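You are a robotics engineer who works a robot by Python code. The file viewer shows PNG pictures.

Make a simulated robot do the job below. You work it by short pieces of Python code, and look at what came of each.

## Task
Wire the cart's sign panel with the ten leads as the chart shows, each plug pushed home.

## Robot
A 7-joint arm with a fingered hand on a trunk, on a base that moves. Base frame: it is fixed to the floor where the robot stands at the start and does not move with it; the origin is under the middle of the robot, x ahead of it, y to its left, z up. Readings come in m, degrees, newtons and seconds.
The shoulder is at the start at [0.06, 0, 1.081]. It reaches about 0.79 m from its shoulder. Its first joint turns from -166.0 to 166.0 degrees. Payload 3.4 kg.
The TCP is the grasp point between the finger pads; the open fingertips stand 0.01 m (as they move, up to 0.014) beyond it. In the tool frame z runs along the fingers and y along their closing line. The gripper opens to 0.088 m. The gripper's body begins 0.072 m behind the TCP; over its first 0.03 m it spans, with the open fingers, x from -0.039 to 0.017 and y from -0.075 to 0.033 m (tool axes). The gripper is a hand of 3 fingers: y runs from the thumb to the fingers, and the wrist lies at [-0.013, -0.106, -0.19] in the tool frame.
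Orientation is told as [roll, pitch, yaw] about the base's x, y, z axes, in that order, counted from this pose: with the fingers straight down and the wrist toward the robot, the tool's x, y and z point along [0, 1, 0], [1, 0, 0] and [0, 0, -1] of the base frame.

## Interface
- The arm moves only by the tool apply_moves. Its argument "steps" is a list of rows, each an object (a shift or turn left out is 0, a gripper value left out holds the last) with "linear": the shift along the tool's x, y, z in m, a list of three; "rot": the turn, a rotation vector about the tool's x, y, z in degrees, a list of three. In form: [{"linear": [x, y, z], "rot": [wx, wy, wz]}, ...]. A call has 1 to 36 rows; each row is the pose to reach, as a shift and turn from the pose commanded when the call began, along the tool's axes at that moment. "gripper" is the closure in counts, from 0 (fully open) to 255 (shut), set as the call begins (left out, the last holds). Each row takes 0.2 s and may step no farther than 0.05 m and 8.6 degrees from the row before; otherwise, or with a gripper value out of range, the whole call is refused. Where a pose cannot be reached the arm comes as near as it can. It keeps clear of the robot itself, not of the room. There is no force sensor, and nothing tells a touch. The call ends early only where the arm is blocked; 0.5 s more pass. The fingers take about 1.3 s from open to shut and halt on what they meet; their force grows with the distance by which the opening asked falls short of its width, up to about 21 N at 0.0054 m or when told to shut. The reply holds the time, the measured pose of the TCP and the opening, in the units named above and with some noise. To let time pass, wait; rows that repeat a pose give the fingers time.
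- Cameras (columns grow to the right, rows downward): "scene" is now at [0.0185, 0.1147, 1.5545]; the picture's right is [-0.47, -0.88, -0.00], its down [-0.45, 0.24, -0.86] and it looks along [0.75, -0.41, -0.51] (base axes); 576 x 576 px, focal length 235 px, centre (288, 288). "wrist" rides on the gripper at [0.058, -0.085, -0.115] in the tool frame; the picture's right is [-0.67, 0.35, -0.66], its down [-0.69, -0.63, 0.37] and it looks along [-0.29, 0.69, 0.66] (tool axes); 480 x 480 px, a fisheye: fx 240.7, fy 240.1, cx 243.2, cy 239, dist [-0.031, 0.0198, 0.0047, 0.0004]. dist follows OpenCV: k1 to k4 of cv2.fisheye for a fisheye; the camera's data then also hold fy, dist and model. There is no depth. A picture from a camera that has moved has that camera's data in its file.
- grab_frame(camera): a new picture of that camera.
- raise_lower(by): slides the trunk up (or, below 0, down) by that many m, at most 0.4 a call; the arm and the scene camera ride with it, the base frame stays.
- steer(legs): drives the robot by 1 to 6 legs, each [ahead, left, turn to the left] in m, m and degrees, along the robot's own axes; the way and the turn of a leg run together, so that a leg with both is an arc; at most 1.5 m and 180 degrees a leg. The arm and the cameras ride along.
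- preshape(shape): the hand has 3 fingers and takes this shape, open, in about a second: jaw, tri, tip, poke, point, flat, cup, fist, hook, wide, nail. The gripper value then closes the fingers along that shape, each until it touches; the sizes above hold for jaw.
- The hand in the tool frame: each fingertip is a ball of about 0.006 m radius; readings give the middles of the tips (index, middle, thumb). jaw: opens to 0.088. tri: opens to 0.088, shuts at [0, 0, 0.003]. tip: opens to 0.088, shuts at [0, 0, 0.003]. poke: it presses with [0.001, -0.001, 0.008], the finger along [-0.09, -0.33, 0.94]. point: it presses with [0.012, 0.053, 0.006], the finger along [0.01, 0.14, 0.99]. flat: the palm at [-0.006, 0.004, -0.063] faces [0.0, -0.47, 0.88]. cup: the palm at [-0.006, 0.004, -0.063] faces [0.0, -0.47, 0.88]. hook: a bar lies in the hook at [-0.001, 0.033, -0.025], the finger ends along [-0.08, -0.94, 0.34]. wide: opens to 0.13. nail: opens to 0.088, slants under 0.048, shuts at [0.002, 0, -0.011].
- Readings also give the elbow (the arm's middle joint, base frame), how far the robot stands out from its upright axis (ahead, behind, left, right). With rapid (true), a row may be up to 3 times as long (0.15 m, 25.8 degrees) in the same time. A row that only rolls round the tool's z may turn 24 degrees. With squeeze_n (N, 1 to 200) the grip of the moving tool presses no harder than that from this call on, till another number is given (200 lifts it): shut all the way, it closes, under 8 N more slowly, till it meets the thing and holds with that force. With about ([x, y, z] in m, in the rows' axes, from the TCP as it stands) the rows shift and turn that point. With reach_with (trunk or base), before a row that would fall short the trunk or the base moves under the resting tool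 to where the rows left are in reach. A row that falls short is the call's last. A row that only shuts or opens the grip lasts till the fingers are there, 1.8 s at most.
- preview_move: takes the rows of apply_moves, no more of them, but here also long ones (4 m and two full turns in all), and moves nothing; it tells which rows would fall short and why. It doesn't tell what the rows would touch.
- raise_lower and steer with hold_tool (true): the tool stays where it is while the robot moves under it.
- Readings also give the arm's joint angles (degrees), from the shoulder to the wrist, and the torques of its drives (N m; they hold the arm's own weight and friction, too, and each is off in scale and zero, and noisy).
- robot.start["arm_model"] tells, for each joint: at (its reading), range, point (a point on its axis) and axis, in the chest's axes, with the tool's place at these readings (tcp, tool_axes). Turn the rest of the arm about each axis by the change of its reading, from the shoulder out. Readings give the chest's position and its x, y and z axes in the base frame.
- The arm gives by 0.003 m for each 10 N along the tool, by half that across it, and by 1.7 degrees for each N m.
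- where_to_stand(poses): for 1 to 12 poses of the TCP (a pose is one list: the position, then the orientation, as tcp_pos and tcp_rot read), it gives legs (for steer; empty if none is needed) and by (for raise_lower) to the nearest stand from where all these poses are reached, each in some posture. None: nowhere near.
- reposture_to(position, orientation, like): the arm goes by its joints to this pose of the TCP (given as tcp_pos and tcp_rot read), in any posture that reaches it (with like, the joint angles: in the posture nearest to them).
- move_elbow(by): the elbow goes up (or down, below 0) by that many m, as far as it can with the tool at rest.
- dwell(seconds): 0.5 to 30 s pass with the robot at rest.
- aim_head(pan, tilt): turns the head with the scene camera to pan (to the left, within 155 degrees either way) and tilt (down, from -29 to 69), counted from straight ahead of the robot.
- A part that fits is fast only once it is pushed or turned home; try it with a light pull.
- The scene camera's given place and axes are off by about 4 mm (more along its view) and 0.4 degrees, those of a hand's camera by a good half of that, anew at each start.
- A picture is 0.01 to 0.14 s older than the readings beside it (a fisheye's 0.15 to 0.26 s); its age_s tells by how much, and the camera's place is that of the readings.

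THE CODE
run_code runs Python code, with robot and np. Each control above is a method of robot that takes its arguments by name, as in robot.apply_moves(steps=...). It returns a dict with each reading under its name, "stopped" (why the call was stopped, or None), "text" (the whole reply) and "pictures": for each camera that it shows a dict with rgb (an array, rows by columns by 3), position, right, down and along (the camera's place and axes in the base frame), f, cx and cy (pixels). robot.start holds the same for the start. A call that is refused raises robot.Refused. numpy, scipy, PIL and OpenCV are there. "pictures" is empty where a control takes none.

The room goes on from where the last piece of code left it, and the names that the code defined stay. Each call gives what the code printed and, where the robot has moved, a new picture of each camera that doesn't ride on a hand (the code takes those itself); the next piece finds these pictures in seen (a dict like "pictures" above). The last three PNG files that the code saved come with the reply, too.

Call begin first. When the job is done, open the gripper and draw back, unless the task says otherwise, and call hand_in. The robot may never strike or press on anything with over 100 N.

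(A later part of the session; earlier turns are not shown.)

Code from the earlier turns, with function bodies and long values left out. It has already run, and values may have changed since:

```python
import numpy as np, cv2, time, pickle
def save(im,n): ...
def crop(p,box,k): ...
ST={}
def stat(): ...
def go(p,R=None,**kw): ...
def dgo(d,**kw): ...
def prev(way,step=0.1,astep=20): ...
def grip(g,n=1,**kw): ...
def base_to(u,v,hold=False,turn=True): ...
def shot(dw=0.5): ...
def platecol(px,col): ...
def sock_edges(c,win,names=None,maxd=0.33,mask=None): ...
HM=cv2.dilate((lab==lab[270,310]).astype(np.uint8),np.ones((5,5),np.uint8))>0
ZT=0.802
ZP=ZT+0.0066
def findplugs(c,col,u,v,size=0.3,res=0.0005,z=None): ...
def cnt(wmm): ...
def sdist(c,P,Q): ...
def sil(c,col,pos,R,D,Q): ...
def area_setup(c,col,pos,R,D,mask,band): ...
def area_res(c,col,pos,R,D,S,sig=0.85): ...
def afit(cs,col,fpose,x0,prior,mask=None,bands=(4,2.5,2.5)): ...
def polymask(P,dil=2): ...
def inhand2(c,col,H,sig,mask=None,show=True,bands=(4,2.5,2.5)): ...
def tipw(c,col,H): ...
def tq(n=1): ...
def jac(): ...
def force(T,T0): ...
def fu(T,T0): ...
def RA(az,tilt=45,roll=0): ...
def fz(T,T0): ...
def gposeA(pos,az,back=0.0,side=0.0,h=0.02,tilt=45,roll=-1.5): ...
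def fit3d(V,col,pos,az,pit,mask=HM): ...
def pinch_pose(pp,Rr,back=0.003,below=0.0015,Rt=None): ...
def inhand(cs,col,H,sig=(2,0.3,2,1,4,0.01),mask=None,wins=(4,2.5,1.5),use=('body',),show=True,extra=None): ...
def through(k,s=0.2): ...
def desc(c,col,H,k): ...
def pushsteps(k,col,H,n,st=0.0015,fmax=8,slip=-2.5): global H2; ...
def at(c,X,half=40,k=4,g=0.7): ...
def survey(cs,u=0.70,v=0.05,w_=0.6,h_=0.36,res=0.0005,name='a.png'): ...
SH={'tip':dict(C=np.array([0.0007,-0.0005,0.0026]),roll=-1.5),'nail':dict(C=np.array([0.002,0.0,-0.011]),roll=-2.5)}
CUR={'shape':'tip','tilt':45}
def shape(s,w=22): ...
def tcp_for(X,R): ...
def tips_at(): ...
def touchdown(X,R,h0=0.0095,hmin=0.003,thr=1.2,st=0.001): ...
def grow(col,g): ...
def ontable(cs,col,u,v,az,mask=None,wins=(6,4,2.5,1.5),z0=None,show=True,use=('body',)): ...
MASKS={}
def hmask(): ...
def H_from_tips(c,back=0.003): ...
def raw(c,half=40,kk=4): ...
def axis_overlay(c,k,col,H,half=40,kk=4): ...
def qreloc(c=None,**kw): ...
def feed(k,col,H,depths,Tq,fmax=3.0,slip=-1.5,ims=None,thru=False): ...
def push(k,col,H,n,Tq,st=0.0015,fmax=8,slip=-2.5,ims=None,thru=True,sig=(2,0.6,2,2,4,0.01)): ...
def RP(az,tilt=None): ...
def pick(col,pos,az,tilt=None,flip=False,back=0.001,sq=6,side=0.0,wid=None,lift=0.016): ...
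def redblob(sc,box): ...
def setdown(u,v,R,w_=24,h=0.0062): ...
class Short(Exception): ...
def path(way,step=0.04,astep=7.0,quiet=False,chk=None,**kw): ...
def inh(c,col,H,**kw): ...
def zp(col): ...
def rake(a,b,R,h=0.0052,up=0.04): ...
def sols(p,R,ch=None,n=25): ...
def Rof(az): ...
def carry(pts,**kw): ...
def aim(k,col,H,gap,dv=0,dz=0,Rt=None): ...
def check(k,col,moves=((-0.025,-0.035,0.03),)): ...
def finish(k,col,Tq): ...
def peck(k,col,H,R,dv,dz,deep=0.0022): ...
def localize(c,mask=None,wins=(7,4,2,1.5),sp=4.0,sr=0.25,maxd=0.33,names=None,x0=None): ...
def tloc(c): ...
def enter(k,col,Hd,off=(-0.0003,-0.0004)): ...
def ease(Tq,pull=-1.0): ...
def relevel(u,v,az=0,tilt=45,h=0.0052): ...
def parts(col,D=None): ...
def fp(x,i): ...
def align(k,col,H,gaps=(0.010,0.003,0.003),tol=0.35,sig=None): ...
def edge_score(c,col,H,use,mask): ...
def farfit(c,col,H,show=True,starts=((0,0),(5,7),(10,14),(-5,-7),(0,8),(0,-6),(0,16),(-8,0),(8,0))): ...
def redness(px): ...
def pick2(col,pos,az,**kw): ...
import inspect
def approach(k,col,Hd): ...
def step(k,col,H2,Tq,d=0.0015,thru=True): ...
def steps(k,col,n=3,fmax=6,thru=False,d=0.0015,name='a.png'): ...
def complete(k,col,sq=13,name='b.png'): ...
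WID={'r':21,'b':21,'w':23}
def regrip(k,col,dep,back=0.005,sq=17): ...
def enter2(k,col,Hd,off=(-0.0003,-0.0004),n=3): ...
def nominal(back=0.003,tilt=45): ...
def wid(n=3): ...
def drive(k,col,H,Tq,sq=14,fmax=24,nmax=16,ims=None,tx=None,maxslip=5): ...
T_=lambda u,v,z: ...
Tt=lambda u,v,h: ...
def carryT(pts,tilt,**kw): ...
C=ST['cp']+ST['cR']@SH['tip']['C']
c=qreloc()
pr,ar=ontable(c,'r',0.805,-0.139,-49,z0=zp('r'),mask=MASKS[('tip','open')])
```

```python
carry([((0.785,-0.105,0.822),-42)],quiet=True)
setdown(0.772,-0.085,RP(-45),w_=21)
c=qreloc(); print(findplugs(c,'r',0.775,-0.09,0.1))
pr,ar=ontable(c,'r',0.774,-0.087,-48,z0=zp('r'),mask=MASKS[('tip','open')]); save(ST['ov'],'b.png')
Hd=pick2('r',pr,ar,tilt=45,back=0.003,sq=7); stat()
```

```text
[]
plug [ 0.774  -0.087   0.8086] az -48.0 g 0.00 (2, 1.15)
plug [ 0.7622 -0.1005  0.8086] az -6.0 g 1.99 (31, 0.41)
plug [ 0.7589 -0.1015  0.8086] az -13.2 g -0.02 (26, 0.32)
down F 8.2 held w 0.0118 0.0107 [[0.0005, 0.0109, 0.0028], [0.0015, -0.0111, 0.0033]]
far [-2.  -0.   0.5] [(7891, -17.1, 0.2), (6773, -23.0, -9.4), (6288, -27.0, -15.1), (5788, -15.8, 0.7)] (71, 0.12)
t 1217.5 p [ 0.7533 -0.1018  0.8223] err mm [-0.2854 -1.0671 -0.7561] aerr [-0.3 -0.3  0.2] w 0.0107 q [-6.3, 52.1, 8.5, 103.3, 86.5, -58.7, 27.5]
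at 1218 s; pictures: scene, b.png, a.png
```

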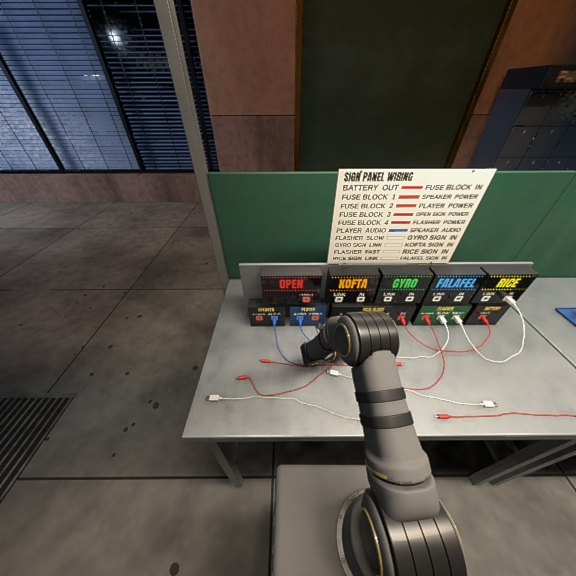

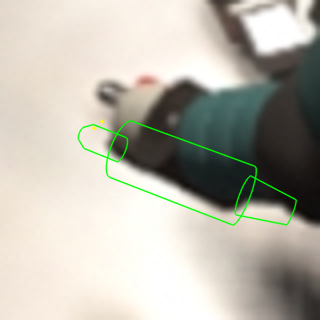

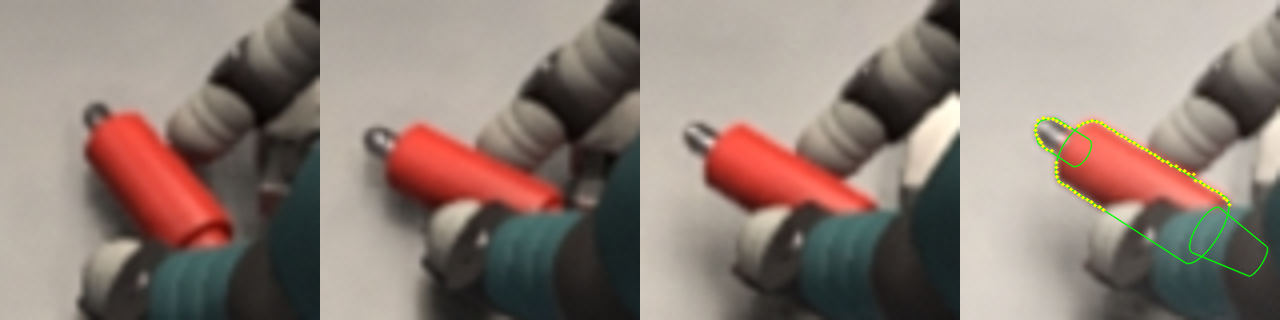

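```python
def peek(col,u,v,az,tilt=45,size=0.1):
    a=np.radians(az); R=RP(az,tilt); p=np.array([u-0.04*np.cos(a),v-0.04*np.sin(a),ZT+0.05])
    go(tcp_for(p,R),R,quiet=True,step=0.025); c=qreloc()
    L=findplugs(c,col,u,v,size) if col!='w' else []
    if L:
        b=min(L,key=lambda l:np.hypot(l[0]-u,l[1]-v)); u,v=b[0],b[1]; az=az+((b[2]-az+90)%180-90)
    pr,ar=ontable(c,col,u,v,az,z0=zp(col),mask=MASKS[('tip','open')]); ST['peek']=ST['ov']; ST['pc']=c
    return pr,ar
carry([((0.768,-0.088,0.824),-25)],quiet=True)
setdown(0.773,-0.083,RP(-30),w_=23)
grip(cnt(21))
pr,ar=peek('r',0.776,-0.085,-47); save(ST['peek'],'b.png')
survey([ST['pc']],0.76,-0.1,0.2,0.14,0.0004,name='a.png')
```

```text
plug [ 0.7747 -0.0867  0.8086] az -40.9 g -0.13 (71, 0.12)
at 1226 s; pictures: scene, b.png, a.png
```

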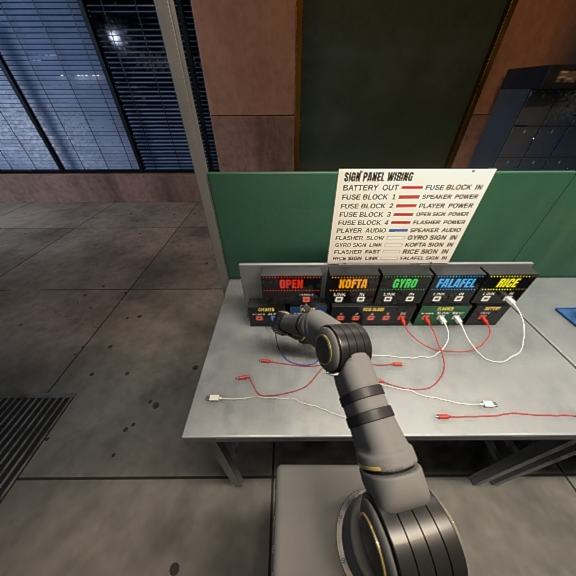

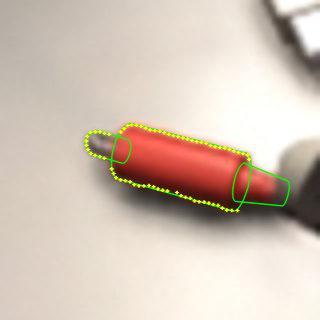

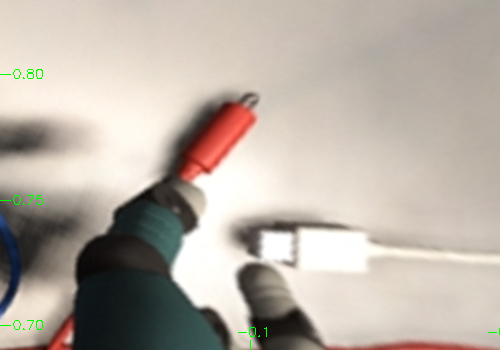

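```python
Hd=pick2('r',pr,ar,tilt=45,back=0.003,sq=7); stat()
```

```text
plug [ 0.7751 -0.0865  0.8086] az -41.7 g -0.00 (39, 0.18)
plug [ 0.7744 -0.0869  0.8086] az -41.3 g -0.12 (70, 0.16)
down F 6.4 held w 0.0081 0.0071 [[0.0015, 0.0099, 0.0043], [0.0011, -0.0119, 0.003]]
far [-0.8  0.3 -0.3] [(8978, 2.9, -1.5), (8956, 3.1, -1.3), (8949, 3.0, -1.4), (8936, 3.2, -1.2)] (74, 0.13)
t 1233.2 p [ 0.7698 -0.0834  0.8221] err mm [-0.3286  0.3408 -0.9561] aerr [-0.3 -0.1  0.1] w 0.0071 q [-9.2, 69.0, 13.8, 67.7, 112.0, -82.8, 17.6]
at 1233 s; pictures: scene, a.png
```

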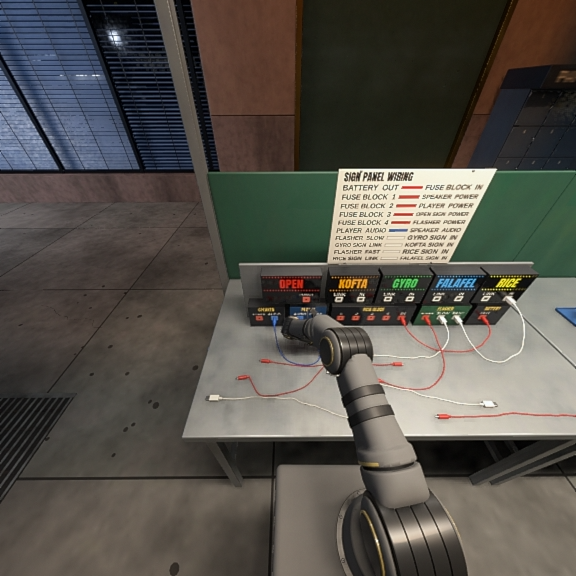

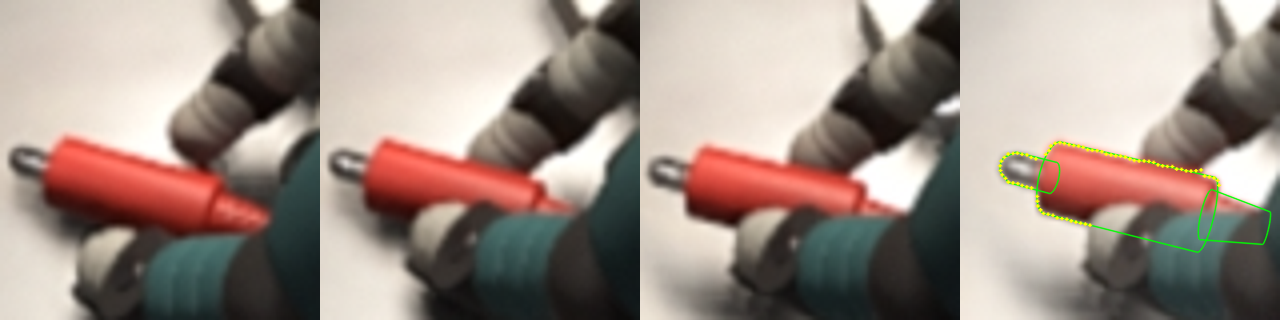

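```python
carry([((0.772,-0.09,0.842),-20),((0.783,-0.098,0.8525),0)],quiet=True); stat()
print(enter2('FB1','r',Hd,n=2)); save(ST['far'],'b.png'); print(ST['r']['fingertips'])
```

```text
t 1235.7 p [ 0.7792 -0.0968  0.8531] err mm [-1.4217  1.704  -0.7561] aerr [-0.6 -0.3  0.1] w 0.0071 q [-4.2, 45.9, 6.8, 107.3, 74.8, -50.2, 24.4]
[ 0.8  1.9  0.4 -0.4  0.3 -0.2 -0.1] 0.13 [[0.0015, 0.0099, 0.0043], [0.0011, -0.0119, 0.003]]
far [-0.1  0.3  0.7] [(8931, -1.6, 4.3), (8917, -1.4, 4.5), (8909, -1.5, 4.6), (8896, -1.6, 4.2)] (74, 0.15)
tip [-54.48   3.3    2.48] az 1.1 pit 2.5
align 0.01 tip [-9.58 -0.4   0.13] az -0.1 pit 1.3 [ 0.3  0.   0.  -0.   1.3  0. ] (55, 0.13)
align 0.003 tip [-3.52  0.09  1.02] az -0.1 pit 2.0 [ 0.2  0.   0.  -0.   2.  -0. ] (56, 0.2)
align 0.003 tip [-2.75 -0.18 -0.19] az -0.1 pit 2.1 [ 0.2  0.   0.  -0.   2.1 -0. ] (56, 0.19)
peck -0.3 -0.4 F 1.7 [ 3.  -1.  -1.4] tip [ 1.03 -0.49 -0.04] az -0.2 pit 3.3 [-0.4 -0.  -0.   0.   1.3] w 0.0071
enter F 3.0 tip [1.8  0.26 0.72] az -0.2 pit 6.4 [-1.  -0.  -0.4  0.   4.3] give [-0.8  0.6 -0.2]
step F 3.3 tip [ 2.12 -0.1   0.2 ] az -0.2 pit 5.9 slip -1.6 give [-1.4  0.2 -0.2] 0.0073
step F 5.8 tip [3.68 0.07 0.57] az -0.2 pit 6.5 slip -1.1 give [-1.8  0.4 -0.2] 0.0075
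[np.float64(2.1244648634538565), np.float64(3.680246091806616)]
[[0.0018, 0.0092, 0.0032], [-0.0074, -0.0024, -0.0488], [0.0011, -0.0109, 0.0027]]
at 1249 s; pictures: scene, a.png, b.png
```

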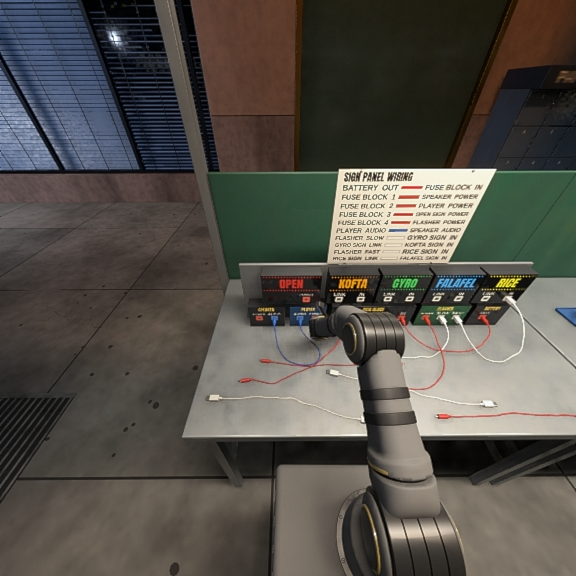

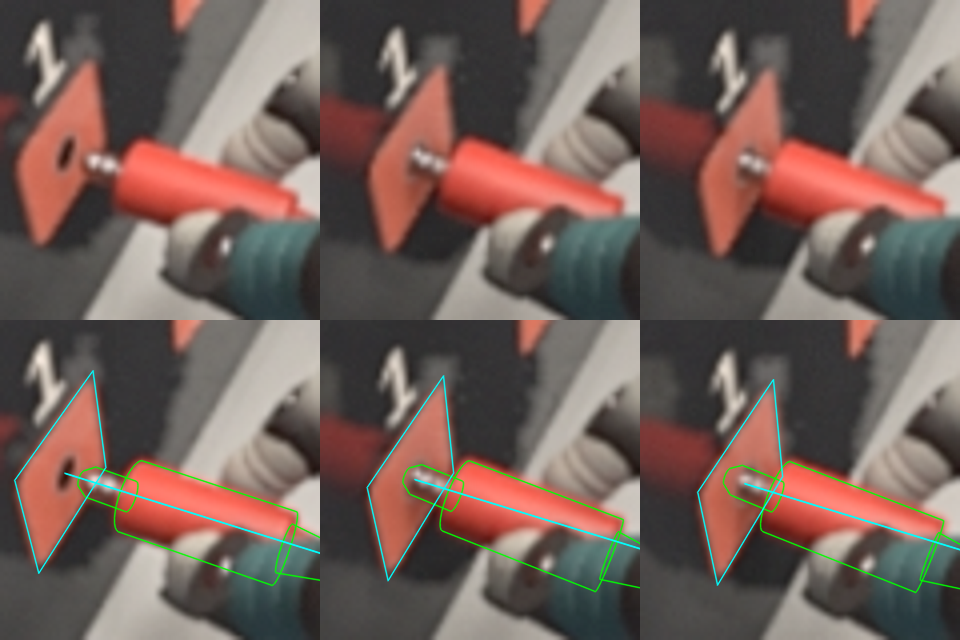

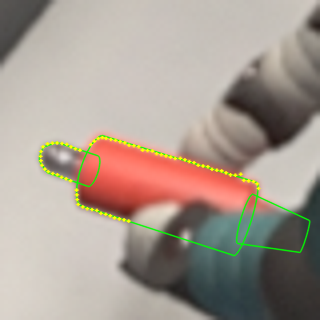

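```python
dgo([0,0,0.0015],quiet=True)
complete('FB1','r',sq=12.5)
```

```text
drive start F 4.8 tip [ 4.   -0.01  0.27] az 0.2 pit 4.7 w 0.0075 0.008
depth,F,slip,give,w [(4.1, 6.6, -0.3, -2.7, 8.1), (4.8, 8.2, -0.7, -3.7, 8.1), (5.5, 10.8, -1.4, -4.3, 8.8), (9.0, 8.9, -0.8, -3.3, 8.8), (9.3, 8.8, -1.0, -4.0, 8.9)] tip [9.33 0.69 0.94] az 5.2 pit 6.2
step F 11.5 tip [9.53 0.69 1.18] az 4.8 pit 7.8 slip -2.9 give [-4.8  0.9  0.5] 0.0089
ease [10.2, 8.5, 6.0, 3.1, 2.0, -0.1, -3.5]
CHECK FB1 front beyond face mm -0.15 az -0.7 pit -2.4 g -0.00 (68, 0.2)
at 1267 s; pictures: scene, b.png
```

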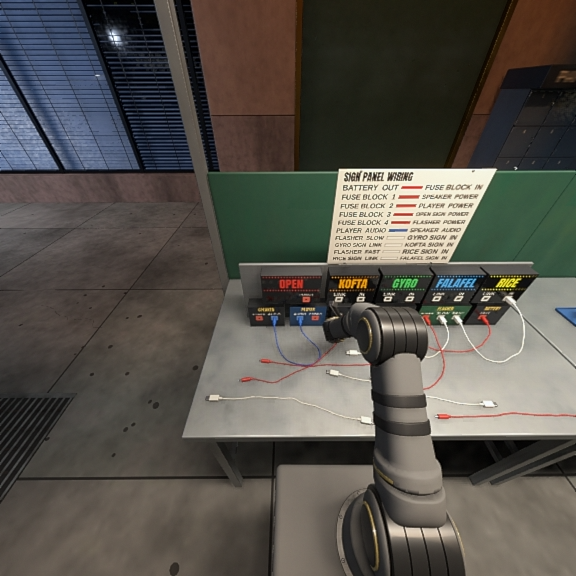

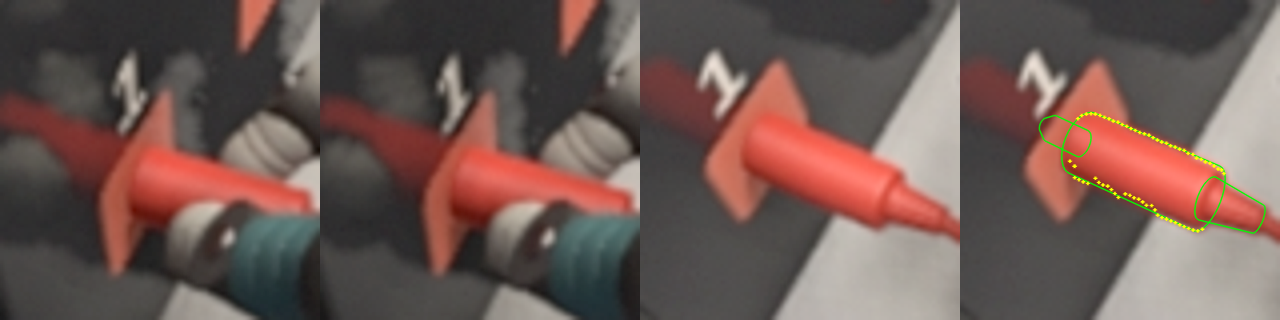

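```python
go((0.74,-0.05,0.95),RP(0),quiet=True)
base_to(0.2,0.10)
go((0.70,0.20,0.95),RP(0),quiet=True); c=qreloc(wins=(14,10,6,4,2,1.5)); print(ST['lx'].round(1),ST['lq'][1]); c=qreloc()
go((0.66,0.18,0.92),RP(50),quiet=True); c=qreloc(); stat()
print(findplugs(c,'r',0.65,0.22,0.2)); survey([c],0.66,0.2,0.3,0.22,0.0005,name='a.png')
```

```text
base [ 0.1978  0.0988 -0.3   ]
[ 1.2  1.5  0.4  0.2 -0.  -0.2 -0. ] 0.11
Traceback (most recent call last):
  File "code159", line 4, in <module>
    go((0.66,0.18,0.92),RP(50),quiet=True); c=qreloc(); stat()
    ~~^^^^^^^^^^^^^^^^^^^^^^^^^^^^^^^^^^^^
Short: would fall short: row 1 (row 1: joint 4 at its end (1 is at the shoulder); short by 0.004 m and 3.0 degrees; the last pose is in reach with the trunk moved by -0.1 m; with reach_with the robot looks for a place from which the rows are in reach)
fingertips at the last pose, as now bent (base frame): [[0.69, -0.068, 0.917], [0.648, -0.068, 0.943], [0.673, -0.039, 0.917]]
at 1272 s; pictures: scene
```

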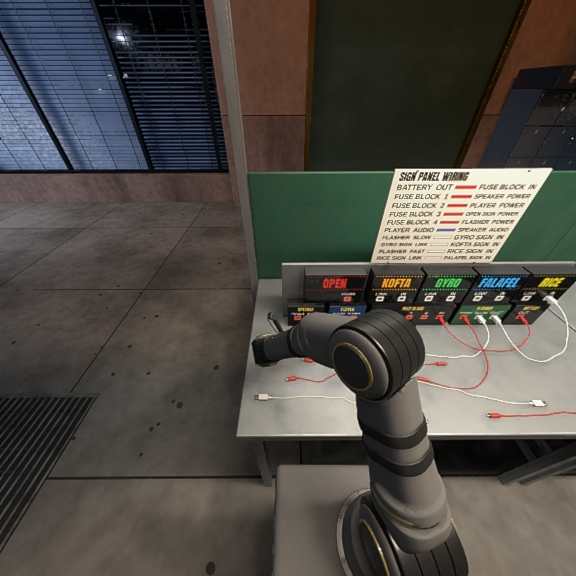

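```python
print(findplugs(c,'r',0.65,0.22,0.2)); survey([c],0.66,0.2,0.3,0.22,0.0005,name='a.png')
R=RP(92)
way=[(tcp_for((0.68,0.20,0.875),RP(20)),RP(20)),(tcp_for((0.64,0.21,0.855),R),R),(tcp_for((0.63,0.23,ZP-0.004),R),R),(tcp_for((0.68,0.23,0.85),RP(40)),RP(40)),(tcp_for((0.78,0.222,0.85),RP(0)),RP(0)),(tcp_for((0.855,0.222,0.85),RP(0)),RP(0))]
print(prev(way))
```

```text
[(np.float64(0.6322), np.float64(0.2481), np.float64(98.5), 344), (np.float64(0.7006), np.float64(0.188), np.float64(84.3), 363)]
every row is in reach
fingertips at the last pose, as now bent (base frame): [[0.872, -0.097, 0.848], [0.845, -0.065, 0.874], [0.882, -0.065, 0.848]]
at 1272 s; pictures: scene, a.png
```

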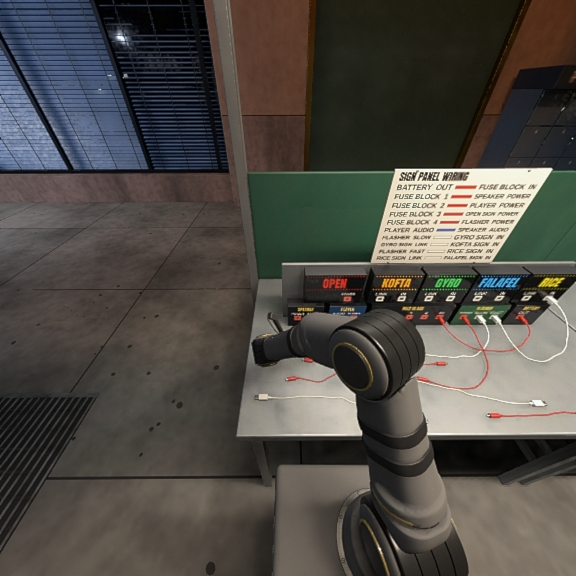

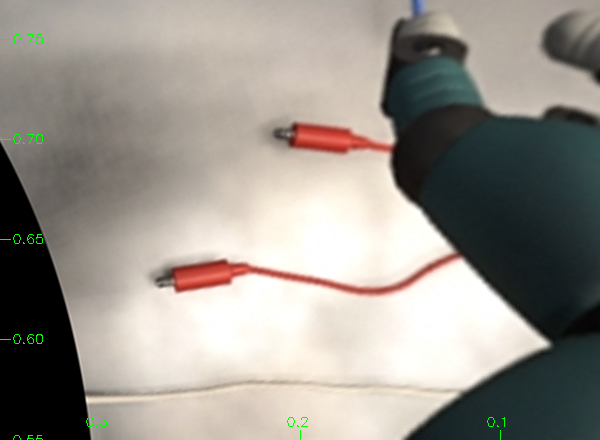

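```python
pr,ar=ontable(c,'r',0.6322,0.2481,98.5,z0=zp('r'),mask=MASKS[('tip','open')])
R=RP(ar); path([way[0],(tcp_for((0.64,0.225,0.855),R),R)],quiet=True); stat()
Hd=pick2('r',pr,ar,tilt=45,back=0.003,sq=7); stat()
```

```text
plug [0.6321 0.2496 0.8086] az 99.0 g -0.03 (62, 0.08)
t 1275.8 p [0.6384 0.2193 0.8562] err mm [-2.3778 -3.4353 -0.1561] aerr [-0.1  0.1  0.3] w 0.0203 q [15.5, 36.2, 8.9, 128.2, -71.5, -45.2, 73.8]
weak localisation None none
plug [0.6339 0.2479 0.8086] az 98.4 g 0.00 (48, 0.09)
plug [0.633  0.2485 0.8086] az 98.6 g 0.02 (70, 0.11)
down F 6.6 held w 0.0059 0.0002 [[0.0022, 0.0026, 0.0032], [0.0008, -0.0044, 0.0015]]
MISSED
Traceback (most recent call last):
  File "code161", line 3, in <module>
    Hd=pick2('r',pr,ar,tilt=45,back=0.003,sq=7); stat()
  File "code104", line 19, in pick2
    if H is None: save(ST['pim'],'a.png'); raise Exception('missed')
                                           ^^^^^^^^^^^^^^^^^^^^^^^^^
Exception: missed
at 1283 s; pictures: scene, a.png
```

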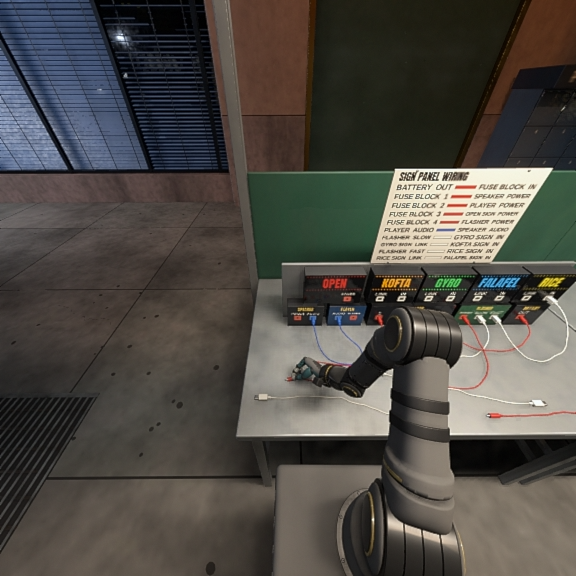

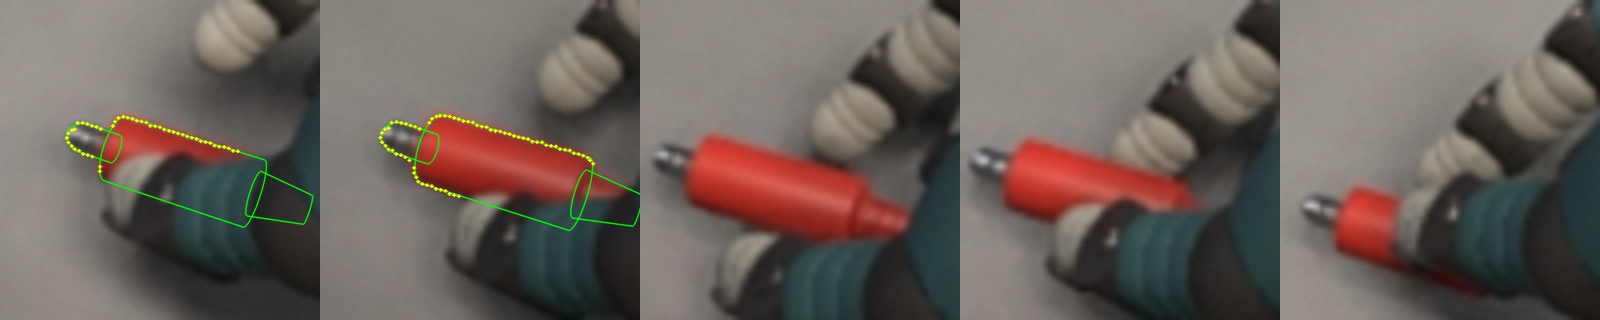

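```python
def pick3(col,pos,az,tilt=45,back=0.003,sq=7,wid=None,daz=0,lift=0.016,Ft=3.0):
    w_=wid or WID[col]
    if ST['r']['gripper_width']<0.012 or wid: grip(cnt(w_))
    CUR['tilt']=tilt; mask=MASKS[('tip','open')]
    def P(h):
        a=np.radians(az); R=RP(az+daz,tilt)
        return tcp_for((pos[0]-back*np.cos(a),pos[1]-back*np.sin(a),ZT+h),R),R
    def fit(c,**kw):
        p2,a2=ontable(c,col,pos[0],pos[1],az,z0=zp(col),mask=mask,**kw)
        if np.hypot(*(p2-pos)[:2])>0.006 or abs(a2-az)>8: save(ST['ov'],'a.png'); raise Exception('fit jumped')
        return p2,a2
    go(*P(0.026),quiet=True,step=0.025); c=qreloc(); pos,az=fit(c)
    go(*P(0.0135),quiet=True,step=0.008); c=shot(); pos,az=fit(c,wins=(4,2.5,1.5)); ims=[ST['ov']]
    go(*P(0.0095),quiet=True,step=0.004); Tq=tq(2); h=0.0058; L=[]
    for i in range(3):
        go(*P(h),quiet=True,step=0.003); F=fz(tq(2),Tq); L.append((round(h*1000,1),round(float(F),1)))
        if F>Ft-0.8 or i==2: break
        h-=min(0.0013,max(0.0006,(Ft-F)*0.0005))
    grip(255,squeeze_n=sq,n=2); c=shot(); w1=c['r']['gripper_width']; ims.append(crop(c['rgb'],(190,235,270,315),4))
    for dh in (0.001,0.002,0.0035):
        go(*P(h+dh),quiet=True,step=0.001)
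    go(*P(0.0058+lift),quiet=True,step=0.005); d=shot(); ims.append(crop(d['rgb'],(190,235,270,315),4)); ST['pd']=d
    print('down',L,'w',w1,d['r']['gripper_width'],d['r']['fingertips'][::2])
    if d['r']['gripper_width']<0.002: save(np.hstack(ims),'a.png'); raise Exception('missed')
    Hd=farfit(d,col,nominal(back,tilt),starts=((0,0),(7,10),(-5,-7),(0,10)))
    save(np.hstack(ims+[ST['ov']]),'a.png'); return Hd
dgo([0,0,0.012],quiet=True); grip(cnt(21))
pr,ar=peek('r',0.633,0.2485,98.6)
Hd=pick3('r',pr,ar); stat()
```

```text
plug [0.634  0.2499 0.8086] az 99.2 g -0.06 (73, 0.12)
weak localisation None none
plug [0.6334 0.2479 0.8086] az 99.1 g -0.04 (38, 0.1)
plug [0.6334 0.2482 0.8086] az 99.3 g -0.02 (70, 0.16)
Traceback (most recent call last):
  File "code162", line 29, in <module>
    Hd=pick3('r',pr,ar); stat()
  File "code162", line 19, in pick3
    grip(255,squeeze_n=sq,n=2); c=shot(); w1=c['r']['gripper_width']; ims.append(crop(c['rgb'],(190,235,270,315),4))
                                                                                 ~~~~^^^^^^^^^^^^^^^^^^^^^^^^^^^^^^
IndexError: only integers, slices (`:`), ellipsis (`...`), numpy.newaxis (`None`) and integer or boolean arrays are valid indices
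at 1294 s; pictures: scene
```

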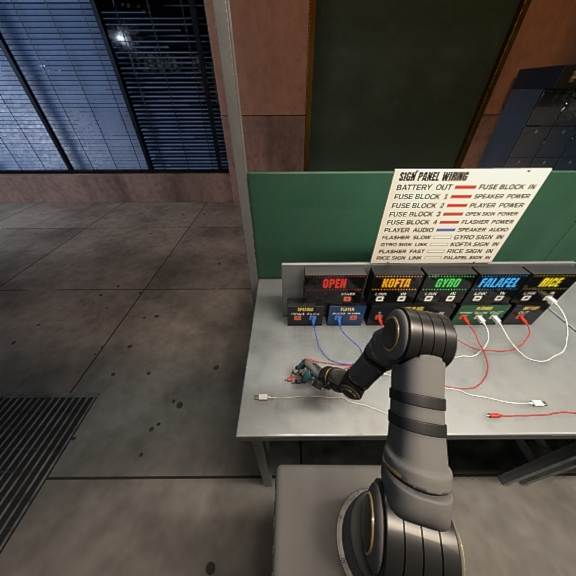

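```python
def pick3(col,pos,az,tilt=45,back=0.003,sq=7,wid=None,daz=0,lift=0.016,Ft=3.0):
    w_=wid or WID[col]
    if ST['r']['gripper_width']<0.012 or wid: grip(cnt(w_))
    CUR['tilt']=tilt; mask=MASKS[('tip','open')]
    def P(h):
        a=np.radians(az); R=RP(az+daz,tilt)
        return tcp_for((pos[0]-back*np.cos(a),pos[1]-back*np.sin(a),ZT+h),R),R
    def fit(c,**kw):
        p2,a2=ontable(c,col,pos[0],pos[1],az,z0=zp(col),mask=mask,**kw)
        if np.hypot(*(p2-pos)[:2])>0.006 or abs(a2-az)>8: save(ST['ov'],'a.png'); raise Exception('fit jumped')
        return p2,a2
    go(*P(0.026),quiet=True,step=0.025); c=qreloc(); pos,az=fit(c)
    go(*P(0.0135),quiet=True,step=0.008); c=shot(); pos,az=fit(c,wins=(4,2.5,1.5)); ims=[ST['ov']]
    go(*P(0.0095),quiet=True,step=0.004); Tq=tq(2); h=0.0058; L=[]
    for i in range(3):
        go(*P(h),quiet=True,step=0.003); F=fz(tq(2),Tq); L.append((round(h*1000,1),round(float(F),1)))
        if F>Ft-0.8 or i==2: break
        h-=min(0.0013,max(0.0006,(Ft-F)*0.0005))
    print('down',L); grip(255,squeeze_n=sq,n=2)
    return lift3(col,back,tilt,lift,ims)
def lift3(col,back=0.003,tilt=45,lift=0.016,ims=None):
    ims=ims or []; c=shot(); w1=c['r']['gripper_width']; ims.append(crop(c,(190,235,270,315),4))
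    for dh in (0.001,0.001,0.0015): dgo([0,0,dh],quiet=True)
    dgo([0,0,lift-0.0035],quiet=True,step=0.005); d=shot(); ims.append(crop(d,(190,235,270,315),4)); ST['pd']=d
    print('w',w1,d['r']['gripper_width'],d['r']['fingertips'][::2])
    if d['r']['gripper_width']<0.002: save(np.hstack(ims),'a.png'); raise Exception('missed')
    Hd=farfit(d,col,nominal(back,tilt),starts=((0,0),(7,10),(-5,-7),(0,10)))
    save(np.hstack(ims+[ST['ov']]),'a.png'); return Hd
stat(); print(ST['cp']+ST['cR']@SH['tip']['C'])
Hd=lift3('r')
```

```text
t 1293.6 p [0.6315 0.2416 0.809 ] err mm [-3.2437 -1.4295 -0.1561] aerr [-0.   0.1  0. ] w 0.0051 q [13.5, 46.5, 10.3, 125.8, -61.9, -46.0, 62.1]
[0.6339 0.2453 0.8078]
w 0.005 0.0057 [[-0.0007, 0.0088, 0.0041], [0.001, -0.013, 0.003]]
far [-0.5  0.3  1.8] [(5200, -1.0, -1.3), (4970, -1.5, -2.3), (4888, -1.3, -2.0), (4783, -1.4, -2.2)] (70, 0.14)
at 1298 s; pictures: scene, a.png
```

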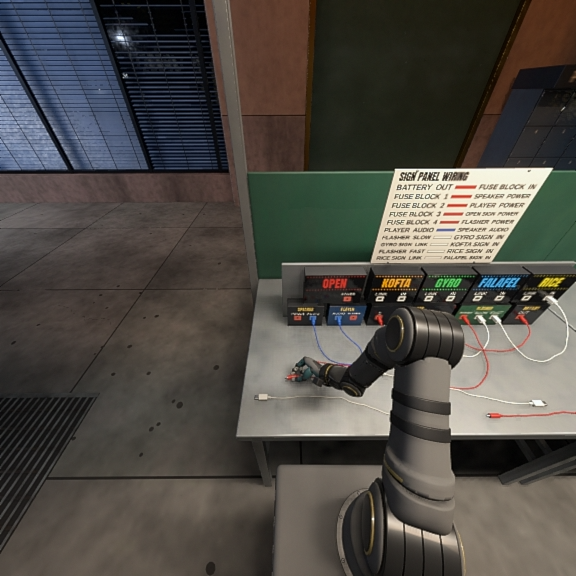

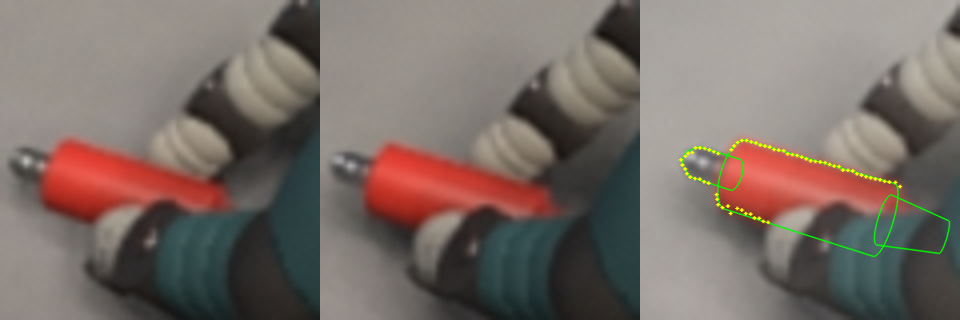

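```python
carry([((0.645,0.24,0.85),85),((0.69,0.23,0.865),45),((0.745,0.222,0.862),8),((0.783,0.222,0.8525),0)],quiet=True); stat()
print(enter2('SPOW','r',Hd,n=2)); save(ST['far'],'b.png'); print(ST['r']['fingertips'])
```

```text
t 1302.4 p [0.7784 0.2209 0.852 ] err mm [-2.286  -0.6072 -1.8561] aerr [-0.2 -0.1  0.3] w 0.0059 q [-19.9, 54.8, 15.6, 90.2, 92.6, -66.0, 15.5]
[-0.9 -0.1 -0.4  0.1  0.2  0.1 -0.1] 0.11 [[-0.0007, 0.0088, 0.0041], [0.001, -0.013, 0.003]]
far [-0.   0.  -0.5] [(6991, 4.0, 7.4), (6982, 4.2, 7.7), (6955, 4.0, 7.4), (6708, -1.4, 0.3)] (76, 0.13)
tip [-56.74   3.     3.28] az 3.0 pit 6.1
align 0.01 tip [-9.42 -0.01  1.41] az -0.0 pit -0.2 [ 0.1  0.   0.1 -0.  -0.2 -0. ] (55, 0.12)
align 0.003 tip [-3.91 -0.06  0.28] az -0.0 pit 0.3 [ 0.2  0.   0.  -0.   0.4 -0. ] (56, 0.14)
peck -0.3 -0.4 F 4.7 [4.3 0.3 0.4] tip [-0.42  0.09 -0.15] az -0.2 pit 3.1 [-1.2  0.   0.1 -0.   2.9] w 0.0037
no localisation
Traceback (most recent call last):
  File "code164", line 2, in <module>
    print(enter2('SPOW','r',Hd,n=2)); save(ST['far'],'b.png'); print(ST['r']['fingertips'])
          ~~~~~~^^^^^^^^^^^^^^^^^^^
  File "code125", line 2, in enter2
    ok=enter(k,col,Hd,off); ds=steps(k,col,n=n,name=None)
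  File "code96", line 9, in enter
    print('enter F %.1f'%F,desc(cl,col,H2,k),ST['x'][:5].round(1),'give',ST['tx'][:3].round(1)); ims.append(np.vstack([raw(cl),axis_overlay(cl,k,col,H2)]))
                                                                         ~~~~~~~~^^^^
TypeError: 'NoneType' object is not subscriptable
at 1312 s; pictures: scene
```

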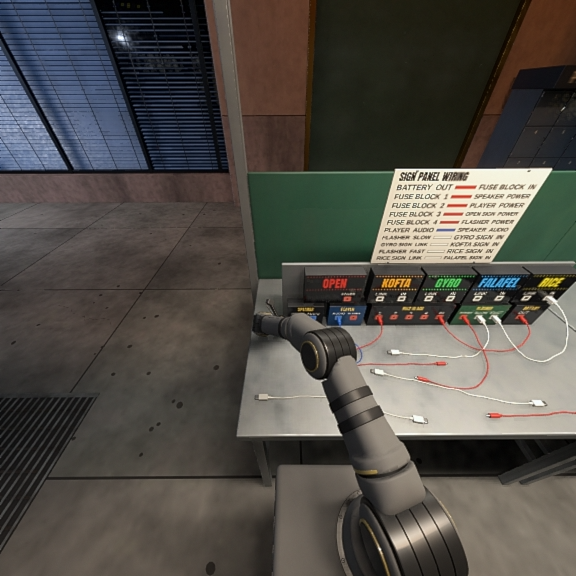

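```python
c=shot(); stat(); print(c['r']['fingertips'])
save(np.hstack([c['rgb'],np.vstack([raw(c),np.zeros((160,320,3),np.uint8)]),np.vstack([ST['far'],np.zeros((160,320,3),np.uint8)])]),'a.png')
```

```text
t 1312.2 p [0.8343 0.2193 0.8513] err mm [-5.5713 -0.318  -1.3298] aerr [-0.4 -0.1  0. ] w 0.004 q [-17.7, 66.4, 17.8, 64.2, 100.8, -69.6, -6.1]
[[0.0003, 0.0092, 0.0044], [-0.007, -0.002, -0.0494], [0.0008, -0.0103, 0.0029]]
at 1312 s; pictures: scene, a.png
```

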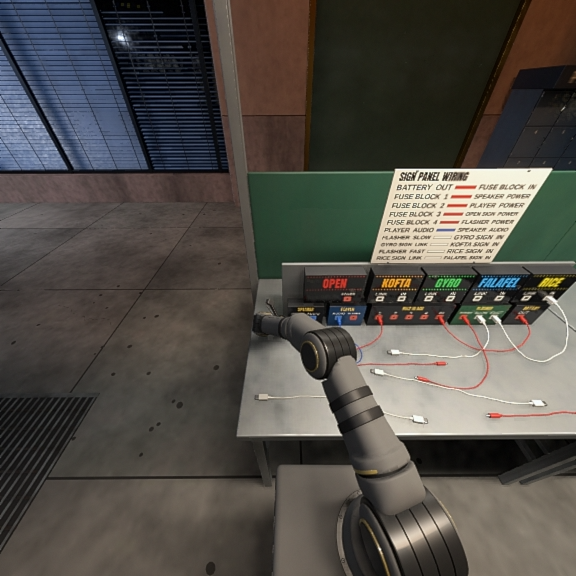

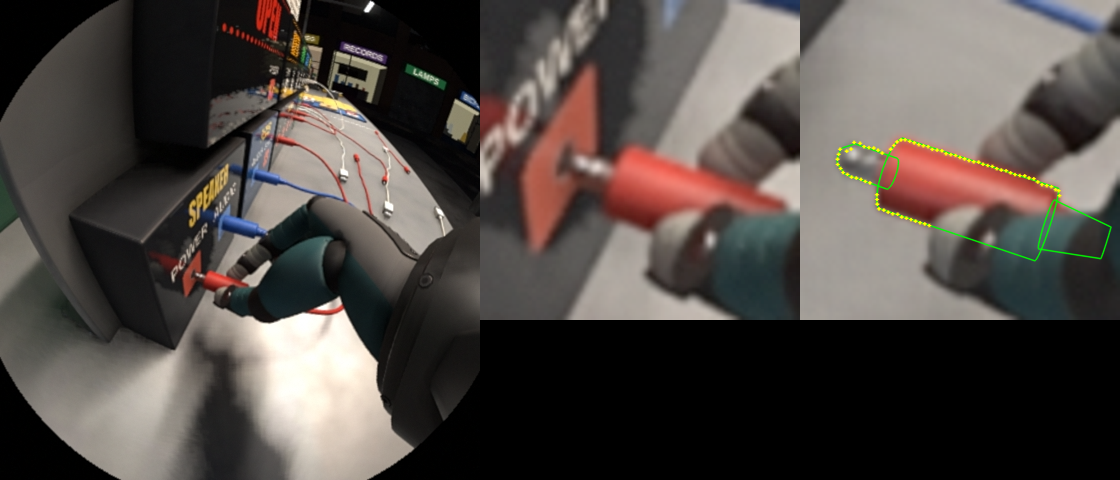

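```python
cfail=c
dgo([-0.008,0,0],quiet=True,step=0.004); dgo([-0.04,0,0],quiet=True,step=0.015); stat()
import dis
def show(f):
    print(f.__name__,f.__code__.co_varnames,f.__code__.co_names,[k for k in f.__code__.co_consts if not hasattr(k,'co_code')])
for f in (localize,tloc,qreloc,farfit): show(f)
print(localize(cfail,mask=HM)[1:])
print(localize(cfail,mask=HM,wins=(10,7,4,2))[1:])
c=qreloc(); H=farfit(c,'r',nominal()); save(ST['ov'],'a.png')
```

```text
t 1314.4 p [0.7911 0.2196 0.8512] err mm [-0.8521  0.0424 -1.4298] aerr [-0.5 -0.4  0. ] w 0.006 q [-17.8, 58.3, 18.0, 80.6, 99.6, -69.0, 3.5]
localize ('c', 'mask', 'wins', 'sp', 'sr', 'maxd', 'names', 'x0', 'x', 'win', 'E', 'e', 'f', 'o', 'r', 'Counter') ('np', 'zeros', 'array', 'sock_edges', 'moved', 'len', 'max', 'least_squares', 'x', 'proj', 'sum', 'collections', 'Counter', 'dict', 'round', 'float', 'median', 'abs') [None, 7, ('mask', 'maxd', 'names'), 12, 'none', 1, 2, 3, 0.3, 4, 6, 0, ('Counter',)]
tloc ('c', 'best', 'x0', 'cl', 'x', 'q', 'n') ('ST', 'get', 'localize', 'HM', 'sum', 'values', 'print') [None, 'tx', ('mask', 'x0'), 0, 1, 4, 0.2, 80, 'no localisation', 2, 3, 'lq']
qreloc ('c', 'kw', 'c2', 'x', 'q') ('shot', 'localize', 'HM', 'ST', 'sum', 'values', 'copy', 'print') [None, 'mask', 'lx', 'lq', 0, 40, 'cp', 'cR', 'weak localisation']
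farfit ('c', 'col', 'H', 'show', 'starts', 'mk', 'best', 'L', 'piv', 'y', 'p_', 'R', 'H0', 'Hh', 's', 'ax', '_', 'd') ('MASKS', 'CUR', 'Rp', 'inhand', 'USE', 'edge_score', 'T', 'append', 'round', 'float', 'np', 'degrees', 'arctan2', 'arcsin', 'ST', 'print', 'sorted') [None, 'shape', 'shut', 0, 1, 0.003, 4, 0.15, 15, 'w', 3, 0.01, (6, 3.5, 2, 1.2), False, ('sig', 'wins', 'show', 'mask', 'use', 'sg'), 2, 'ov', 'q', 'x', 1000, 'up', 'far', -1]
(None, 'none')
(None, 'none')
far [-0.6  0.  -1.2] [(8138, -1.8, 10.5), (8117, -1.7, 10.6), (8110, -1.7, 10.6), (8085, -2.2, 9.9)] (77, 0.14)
at 1315 s; pictures: scene, a.png
```

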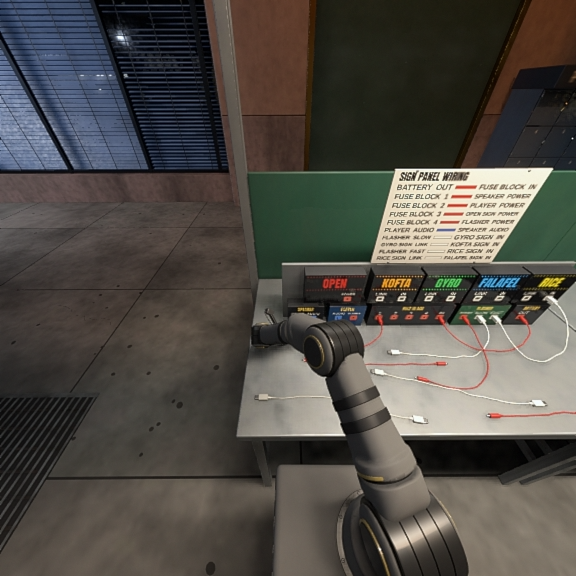

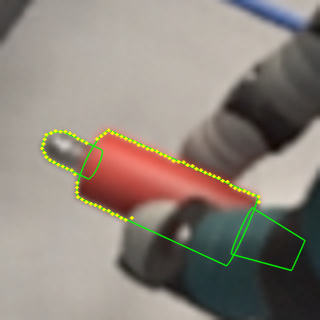

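```python
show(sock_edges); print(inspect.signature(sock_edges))
dis.dis(sock_edges)
```

```text
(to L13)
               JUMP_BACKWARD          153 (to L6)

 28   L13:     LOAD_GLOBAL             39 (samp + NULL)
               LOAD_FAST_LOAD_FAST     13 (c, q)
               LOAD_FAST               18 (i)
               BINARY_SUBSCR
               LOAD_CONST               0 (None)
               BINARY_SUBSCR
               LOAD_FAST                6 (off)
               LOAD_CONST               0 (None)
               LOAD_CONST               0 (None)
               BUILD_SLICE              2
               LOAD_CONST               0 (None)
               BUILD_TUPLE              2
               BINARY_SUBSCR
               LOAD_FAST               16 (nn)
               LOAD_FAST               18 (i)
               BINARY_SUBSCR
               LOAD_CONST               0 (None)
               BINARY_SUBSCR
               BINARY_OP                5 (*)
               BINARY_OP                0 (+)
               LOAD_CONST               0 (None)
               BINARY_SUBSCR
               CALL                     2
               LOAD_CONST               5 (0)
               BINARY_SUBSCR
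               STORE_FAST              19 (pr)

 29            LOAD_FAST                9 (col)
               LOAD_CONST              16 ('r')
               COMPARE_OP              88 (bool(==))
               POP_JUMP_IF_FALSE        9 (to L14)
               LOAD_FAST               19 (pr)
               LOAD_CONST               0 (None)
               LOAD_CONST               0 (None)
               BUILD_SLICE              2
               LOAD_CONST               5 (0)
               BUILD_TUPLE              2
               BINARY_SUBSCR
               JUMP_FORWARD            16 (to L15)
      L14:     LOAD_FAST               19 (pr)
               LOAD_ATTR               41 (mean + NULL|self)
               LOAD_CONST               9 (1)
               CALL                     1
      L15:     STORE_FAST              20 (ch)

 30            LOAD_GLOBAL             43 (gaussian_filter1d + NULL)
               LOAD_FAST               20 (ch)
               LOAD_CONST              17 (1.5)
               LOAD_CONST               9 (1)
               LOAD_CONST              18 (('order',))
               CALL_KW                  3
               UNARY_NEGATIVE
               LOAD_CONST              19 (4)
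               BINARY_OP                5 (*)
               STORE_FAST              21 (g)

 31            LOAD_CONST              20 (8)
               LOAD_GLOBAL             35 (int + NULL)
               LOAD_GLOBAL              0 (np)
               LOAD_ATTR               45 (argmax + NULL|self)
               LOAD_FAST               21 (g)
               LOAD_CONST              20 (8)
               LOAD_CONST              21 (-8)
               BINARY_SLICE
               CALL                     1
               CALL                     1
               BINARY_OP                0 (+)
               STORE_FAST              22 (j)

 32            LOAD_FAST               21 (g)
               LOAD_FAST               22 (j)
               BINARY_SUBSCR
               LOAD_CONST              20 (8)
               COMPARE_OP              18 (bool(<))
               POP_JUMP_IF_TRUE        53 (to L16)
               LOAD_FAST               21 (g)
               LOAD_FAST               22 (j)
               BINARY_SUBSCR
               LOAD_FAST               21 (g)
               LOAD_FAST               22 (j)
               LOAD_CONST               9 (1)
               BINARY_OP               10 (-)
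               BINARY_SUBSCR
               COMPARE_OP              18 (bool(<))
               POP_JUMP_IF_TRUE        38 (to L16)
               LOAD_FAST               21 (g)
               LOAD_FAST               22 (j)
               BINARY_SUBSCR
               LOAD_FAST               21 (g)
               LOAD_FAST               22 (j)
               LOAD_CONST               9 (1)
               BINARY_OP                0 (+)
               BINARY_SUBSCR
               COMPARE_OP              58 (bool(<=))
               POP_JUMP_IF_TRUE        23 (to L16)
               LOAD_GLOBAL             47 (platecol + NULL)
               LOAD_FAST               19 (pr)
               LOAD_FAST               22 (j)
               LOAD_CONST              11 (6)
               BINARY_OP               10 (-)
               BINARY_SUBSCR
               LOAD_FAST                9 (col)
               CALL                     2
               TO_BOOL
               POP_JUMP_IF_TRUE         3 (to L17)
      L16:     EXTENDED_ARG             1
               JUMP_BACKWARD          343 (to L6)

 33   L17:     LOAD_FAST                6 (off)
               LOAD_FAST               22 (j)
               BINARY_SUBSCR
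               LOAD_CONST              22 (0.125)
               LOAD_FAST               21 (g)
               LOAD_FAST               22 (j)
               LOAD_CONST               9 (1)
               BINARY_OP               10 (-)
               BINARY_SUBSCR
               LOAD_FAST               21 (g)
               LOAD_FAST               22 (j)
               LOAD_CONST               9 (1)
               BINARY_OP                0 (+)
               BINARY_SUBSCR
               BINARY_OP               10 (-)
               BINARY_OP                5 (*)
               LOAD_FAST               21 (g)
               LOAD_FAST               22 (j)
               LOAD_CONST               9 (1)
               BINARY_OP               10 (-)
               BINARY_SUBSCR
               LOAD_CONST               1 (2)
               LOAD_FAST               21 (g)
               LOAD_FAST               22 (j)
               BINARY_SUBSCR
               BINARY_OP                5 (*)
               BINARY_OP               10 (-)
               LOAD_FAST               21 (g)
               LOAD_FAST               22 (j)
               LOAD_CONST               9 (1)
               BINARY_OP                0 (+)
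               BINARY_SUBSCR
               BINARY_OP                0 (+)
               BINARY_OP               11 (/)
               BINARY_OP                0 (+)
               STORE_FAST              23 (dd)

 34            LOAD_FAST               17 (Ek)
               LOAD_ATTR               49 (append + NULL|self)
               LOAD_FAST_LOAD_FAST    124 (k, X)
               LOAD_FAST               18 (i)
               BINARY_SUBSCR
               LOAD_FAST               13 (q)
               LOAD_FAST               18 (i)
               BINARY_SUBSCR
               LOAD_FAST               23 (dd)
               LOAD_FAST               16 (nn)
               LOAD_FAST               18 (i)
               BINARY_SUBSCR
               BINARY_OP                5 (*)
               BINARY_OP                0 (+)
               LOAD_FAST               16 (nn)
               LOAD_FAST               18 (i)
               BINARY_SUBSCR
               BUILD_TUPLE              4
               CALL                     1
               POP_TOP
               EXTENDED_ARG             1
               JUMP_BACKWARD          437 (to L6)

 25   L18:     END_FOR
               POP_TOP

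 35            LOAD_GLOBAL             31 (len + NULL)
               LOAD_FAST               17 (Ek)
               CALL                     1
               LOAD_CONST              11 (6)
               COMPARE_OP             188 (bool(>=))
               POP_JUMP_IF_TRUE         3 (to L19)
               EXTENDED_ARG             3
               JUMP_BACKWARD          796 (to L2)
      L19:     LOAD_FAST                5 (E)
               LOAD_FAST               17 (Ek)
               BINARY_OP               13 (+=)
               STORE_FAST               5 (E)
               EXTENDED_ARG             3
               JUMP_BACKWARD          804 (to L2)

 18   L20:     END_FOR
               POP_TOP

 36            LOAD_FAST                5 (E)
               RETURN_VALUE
at 1315 s; pictures: none, as the robot has not moved
```

```python
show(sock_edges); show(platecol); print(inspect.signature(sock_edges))
print(cfail['position'],[ (i.opname,i.argval) for i in dis.get_instructions(sock_edges) if i.opname in('LOAD_CONST','COMPARE_OP','LOAD_GLOBAL')][:60])
print(cfail['rgb'][265:285:3,188:198:3].reshape(-1,3).tolist()[:12])
```

```text
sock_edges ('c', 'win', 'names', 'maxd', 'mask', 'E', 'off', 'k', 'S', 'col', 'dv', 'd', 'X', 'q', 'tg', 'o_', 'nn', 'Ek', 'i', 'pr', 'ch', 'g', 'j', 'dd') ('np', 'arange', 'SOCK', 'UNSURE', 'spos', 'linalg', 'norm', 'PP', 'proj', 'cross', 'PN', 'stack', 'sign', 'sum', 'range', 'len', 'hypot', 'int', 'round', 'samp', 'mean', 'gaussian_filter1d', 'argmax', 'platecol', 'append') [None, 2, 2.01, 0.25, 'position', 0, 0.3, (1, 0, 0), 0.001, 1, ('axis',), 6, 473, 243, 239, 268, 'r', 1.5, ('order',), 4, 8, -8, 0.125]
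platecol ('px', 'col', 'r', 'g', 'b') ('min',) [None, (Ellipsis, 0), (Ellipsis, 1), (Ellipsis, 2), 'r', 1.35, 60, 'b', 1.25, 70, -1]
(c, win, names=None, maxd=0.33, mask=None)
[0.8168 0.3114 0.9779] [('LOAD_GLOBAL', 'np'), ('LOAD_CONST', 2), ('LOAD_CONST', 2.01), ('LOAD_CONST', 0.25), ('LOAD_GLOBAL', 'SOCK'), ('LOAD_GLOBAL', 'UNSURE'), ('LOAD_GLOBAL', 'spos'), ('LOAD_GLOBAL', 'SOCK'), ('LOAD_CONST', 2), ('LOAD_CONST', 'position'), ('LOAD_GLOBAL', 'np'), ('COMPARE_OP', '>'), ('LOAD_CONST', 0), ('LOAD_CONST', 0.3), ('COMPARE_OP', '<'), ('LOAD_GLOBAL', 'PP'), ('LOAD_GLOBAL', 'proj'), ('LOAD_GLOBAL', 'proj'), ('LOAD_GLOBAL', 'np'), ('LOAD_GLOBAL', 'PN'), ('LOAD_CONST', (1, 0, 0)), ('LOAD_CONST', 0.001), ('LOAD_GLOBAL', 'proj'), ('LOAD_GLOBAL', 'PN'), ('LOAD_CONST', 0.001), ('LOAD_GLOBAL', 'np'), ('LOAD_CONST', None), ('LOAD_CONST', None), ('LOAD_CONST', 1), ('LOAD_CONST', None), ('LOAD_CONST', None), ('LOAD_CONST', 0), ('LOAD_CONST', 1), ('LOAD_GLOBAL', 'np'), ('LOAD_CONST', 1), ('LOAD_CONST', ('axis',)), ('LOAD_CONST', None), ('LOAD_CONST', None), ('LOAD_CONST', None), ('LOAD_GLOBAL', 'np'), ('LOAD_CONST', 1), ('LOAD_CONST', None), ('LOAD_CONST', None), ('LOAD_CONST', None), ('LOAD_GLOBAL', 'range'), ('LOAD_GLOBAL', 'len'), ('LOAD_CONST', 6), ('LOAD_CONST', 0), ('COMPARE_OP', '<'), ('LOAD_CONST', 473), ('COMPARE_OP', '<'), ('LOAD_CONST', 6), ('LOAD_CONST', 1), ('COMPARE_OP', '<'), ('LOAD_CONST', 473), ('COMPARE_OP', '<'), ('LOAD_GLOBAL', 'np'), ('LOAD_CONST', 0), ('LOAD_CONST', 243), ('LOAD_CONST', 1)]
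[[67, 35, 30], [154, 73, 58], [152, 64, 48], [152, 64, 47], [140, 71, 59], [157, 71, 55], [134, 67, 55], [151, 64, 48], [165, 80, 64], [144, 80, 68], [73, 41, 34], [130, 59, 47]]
at 1315 s; pictures: none, as the robot has not moved
```

```python
SE0=sock_edges.__code__
def graze(t):
    sock_edges.__code__=SE0.replace(co_consts=tuple(t if (isinstance(k,float) and k==0.3) else k for k in SE0.co_consts))
graze(0.19)
cl,x,q=localize(cfail,mask=HM); print(x.round(1),q)
carry([((0.765,0.232,0.84),10)],quiet=True)
setdown(0.760,0.236,RP(15),w_=23); grip(cnt(21))
pr,ar=peek('r',0.763,0.236,15); save(ST['peek'],'b.png')
survey([ST['pc']],0.75,0.2,0.24,0.16,0.0004,name='a.png')
```

```text
[-2.6  0.3 -0.7  0.1  0.1 -0.2 -0. ] ({'SPOW': 41, 'SAUD': 31}, 0.1)
plug [0.7645 0.2336 0.8086] az 42.6 g 0.12 (78, 0.16)
at 1323 s; pictures: scene, b.png, a.png
```

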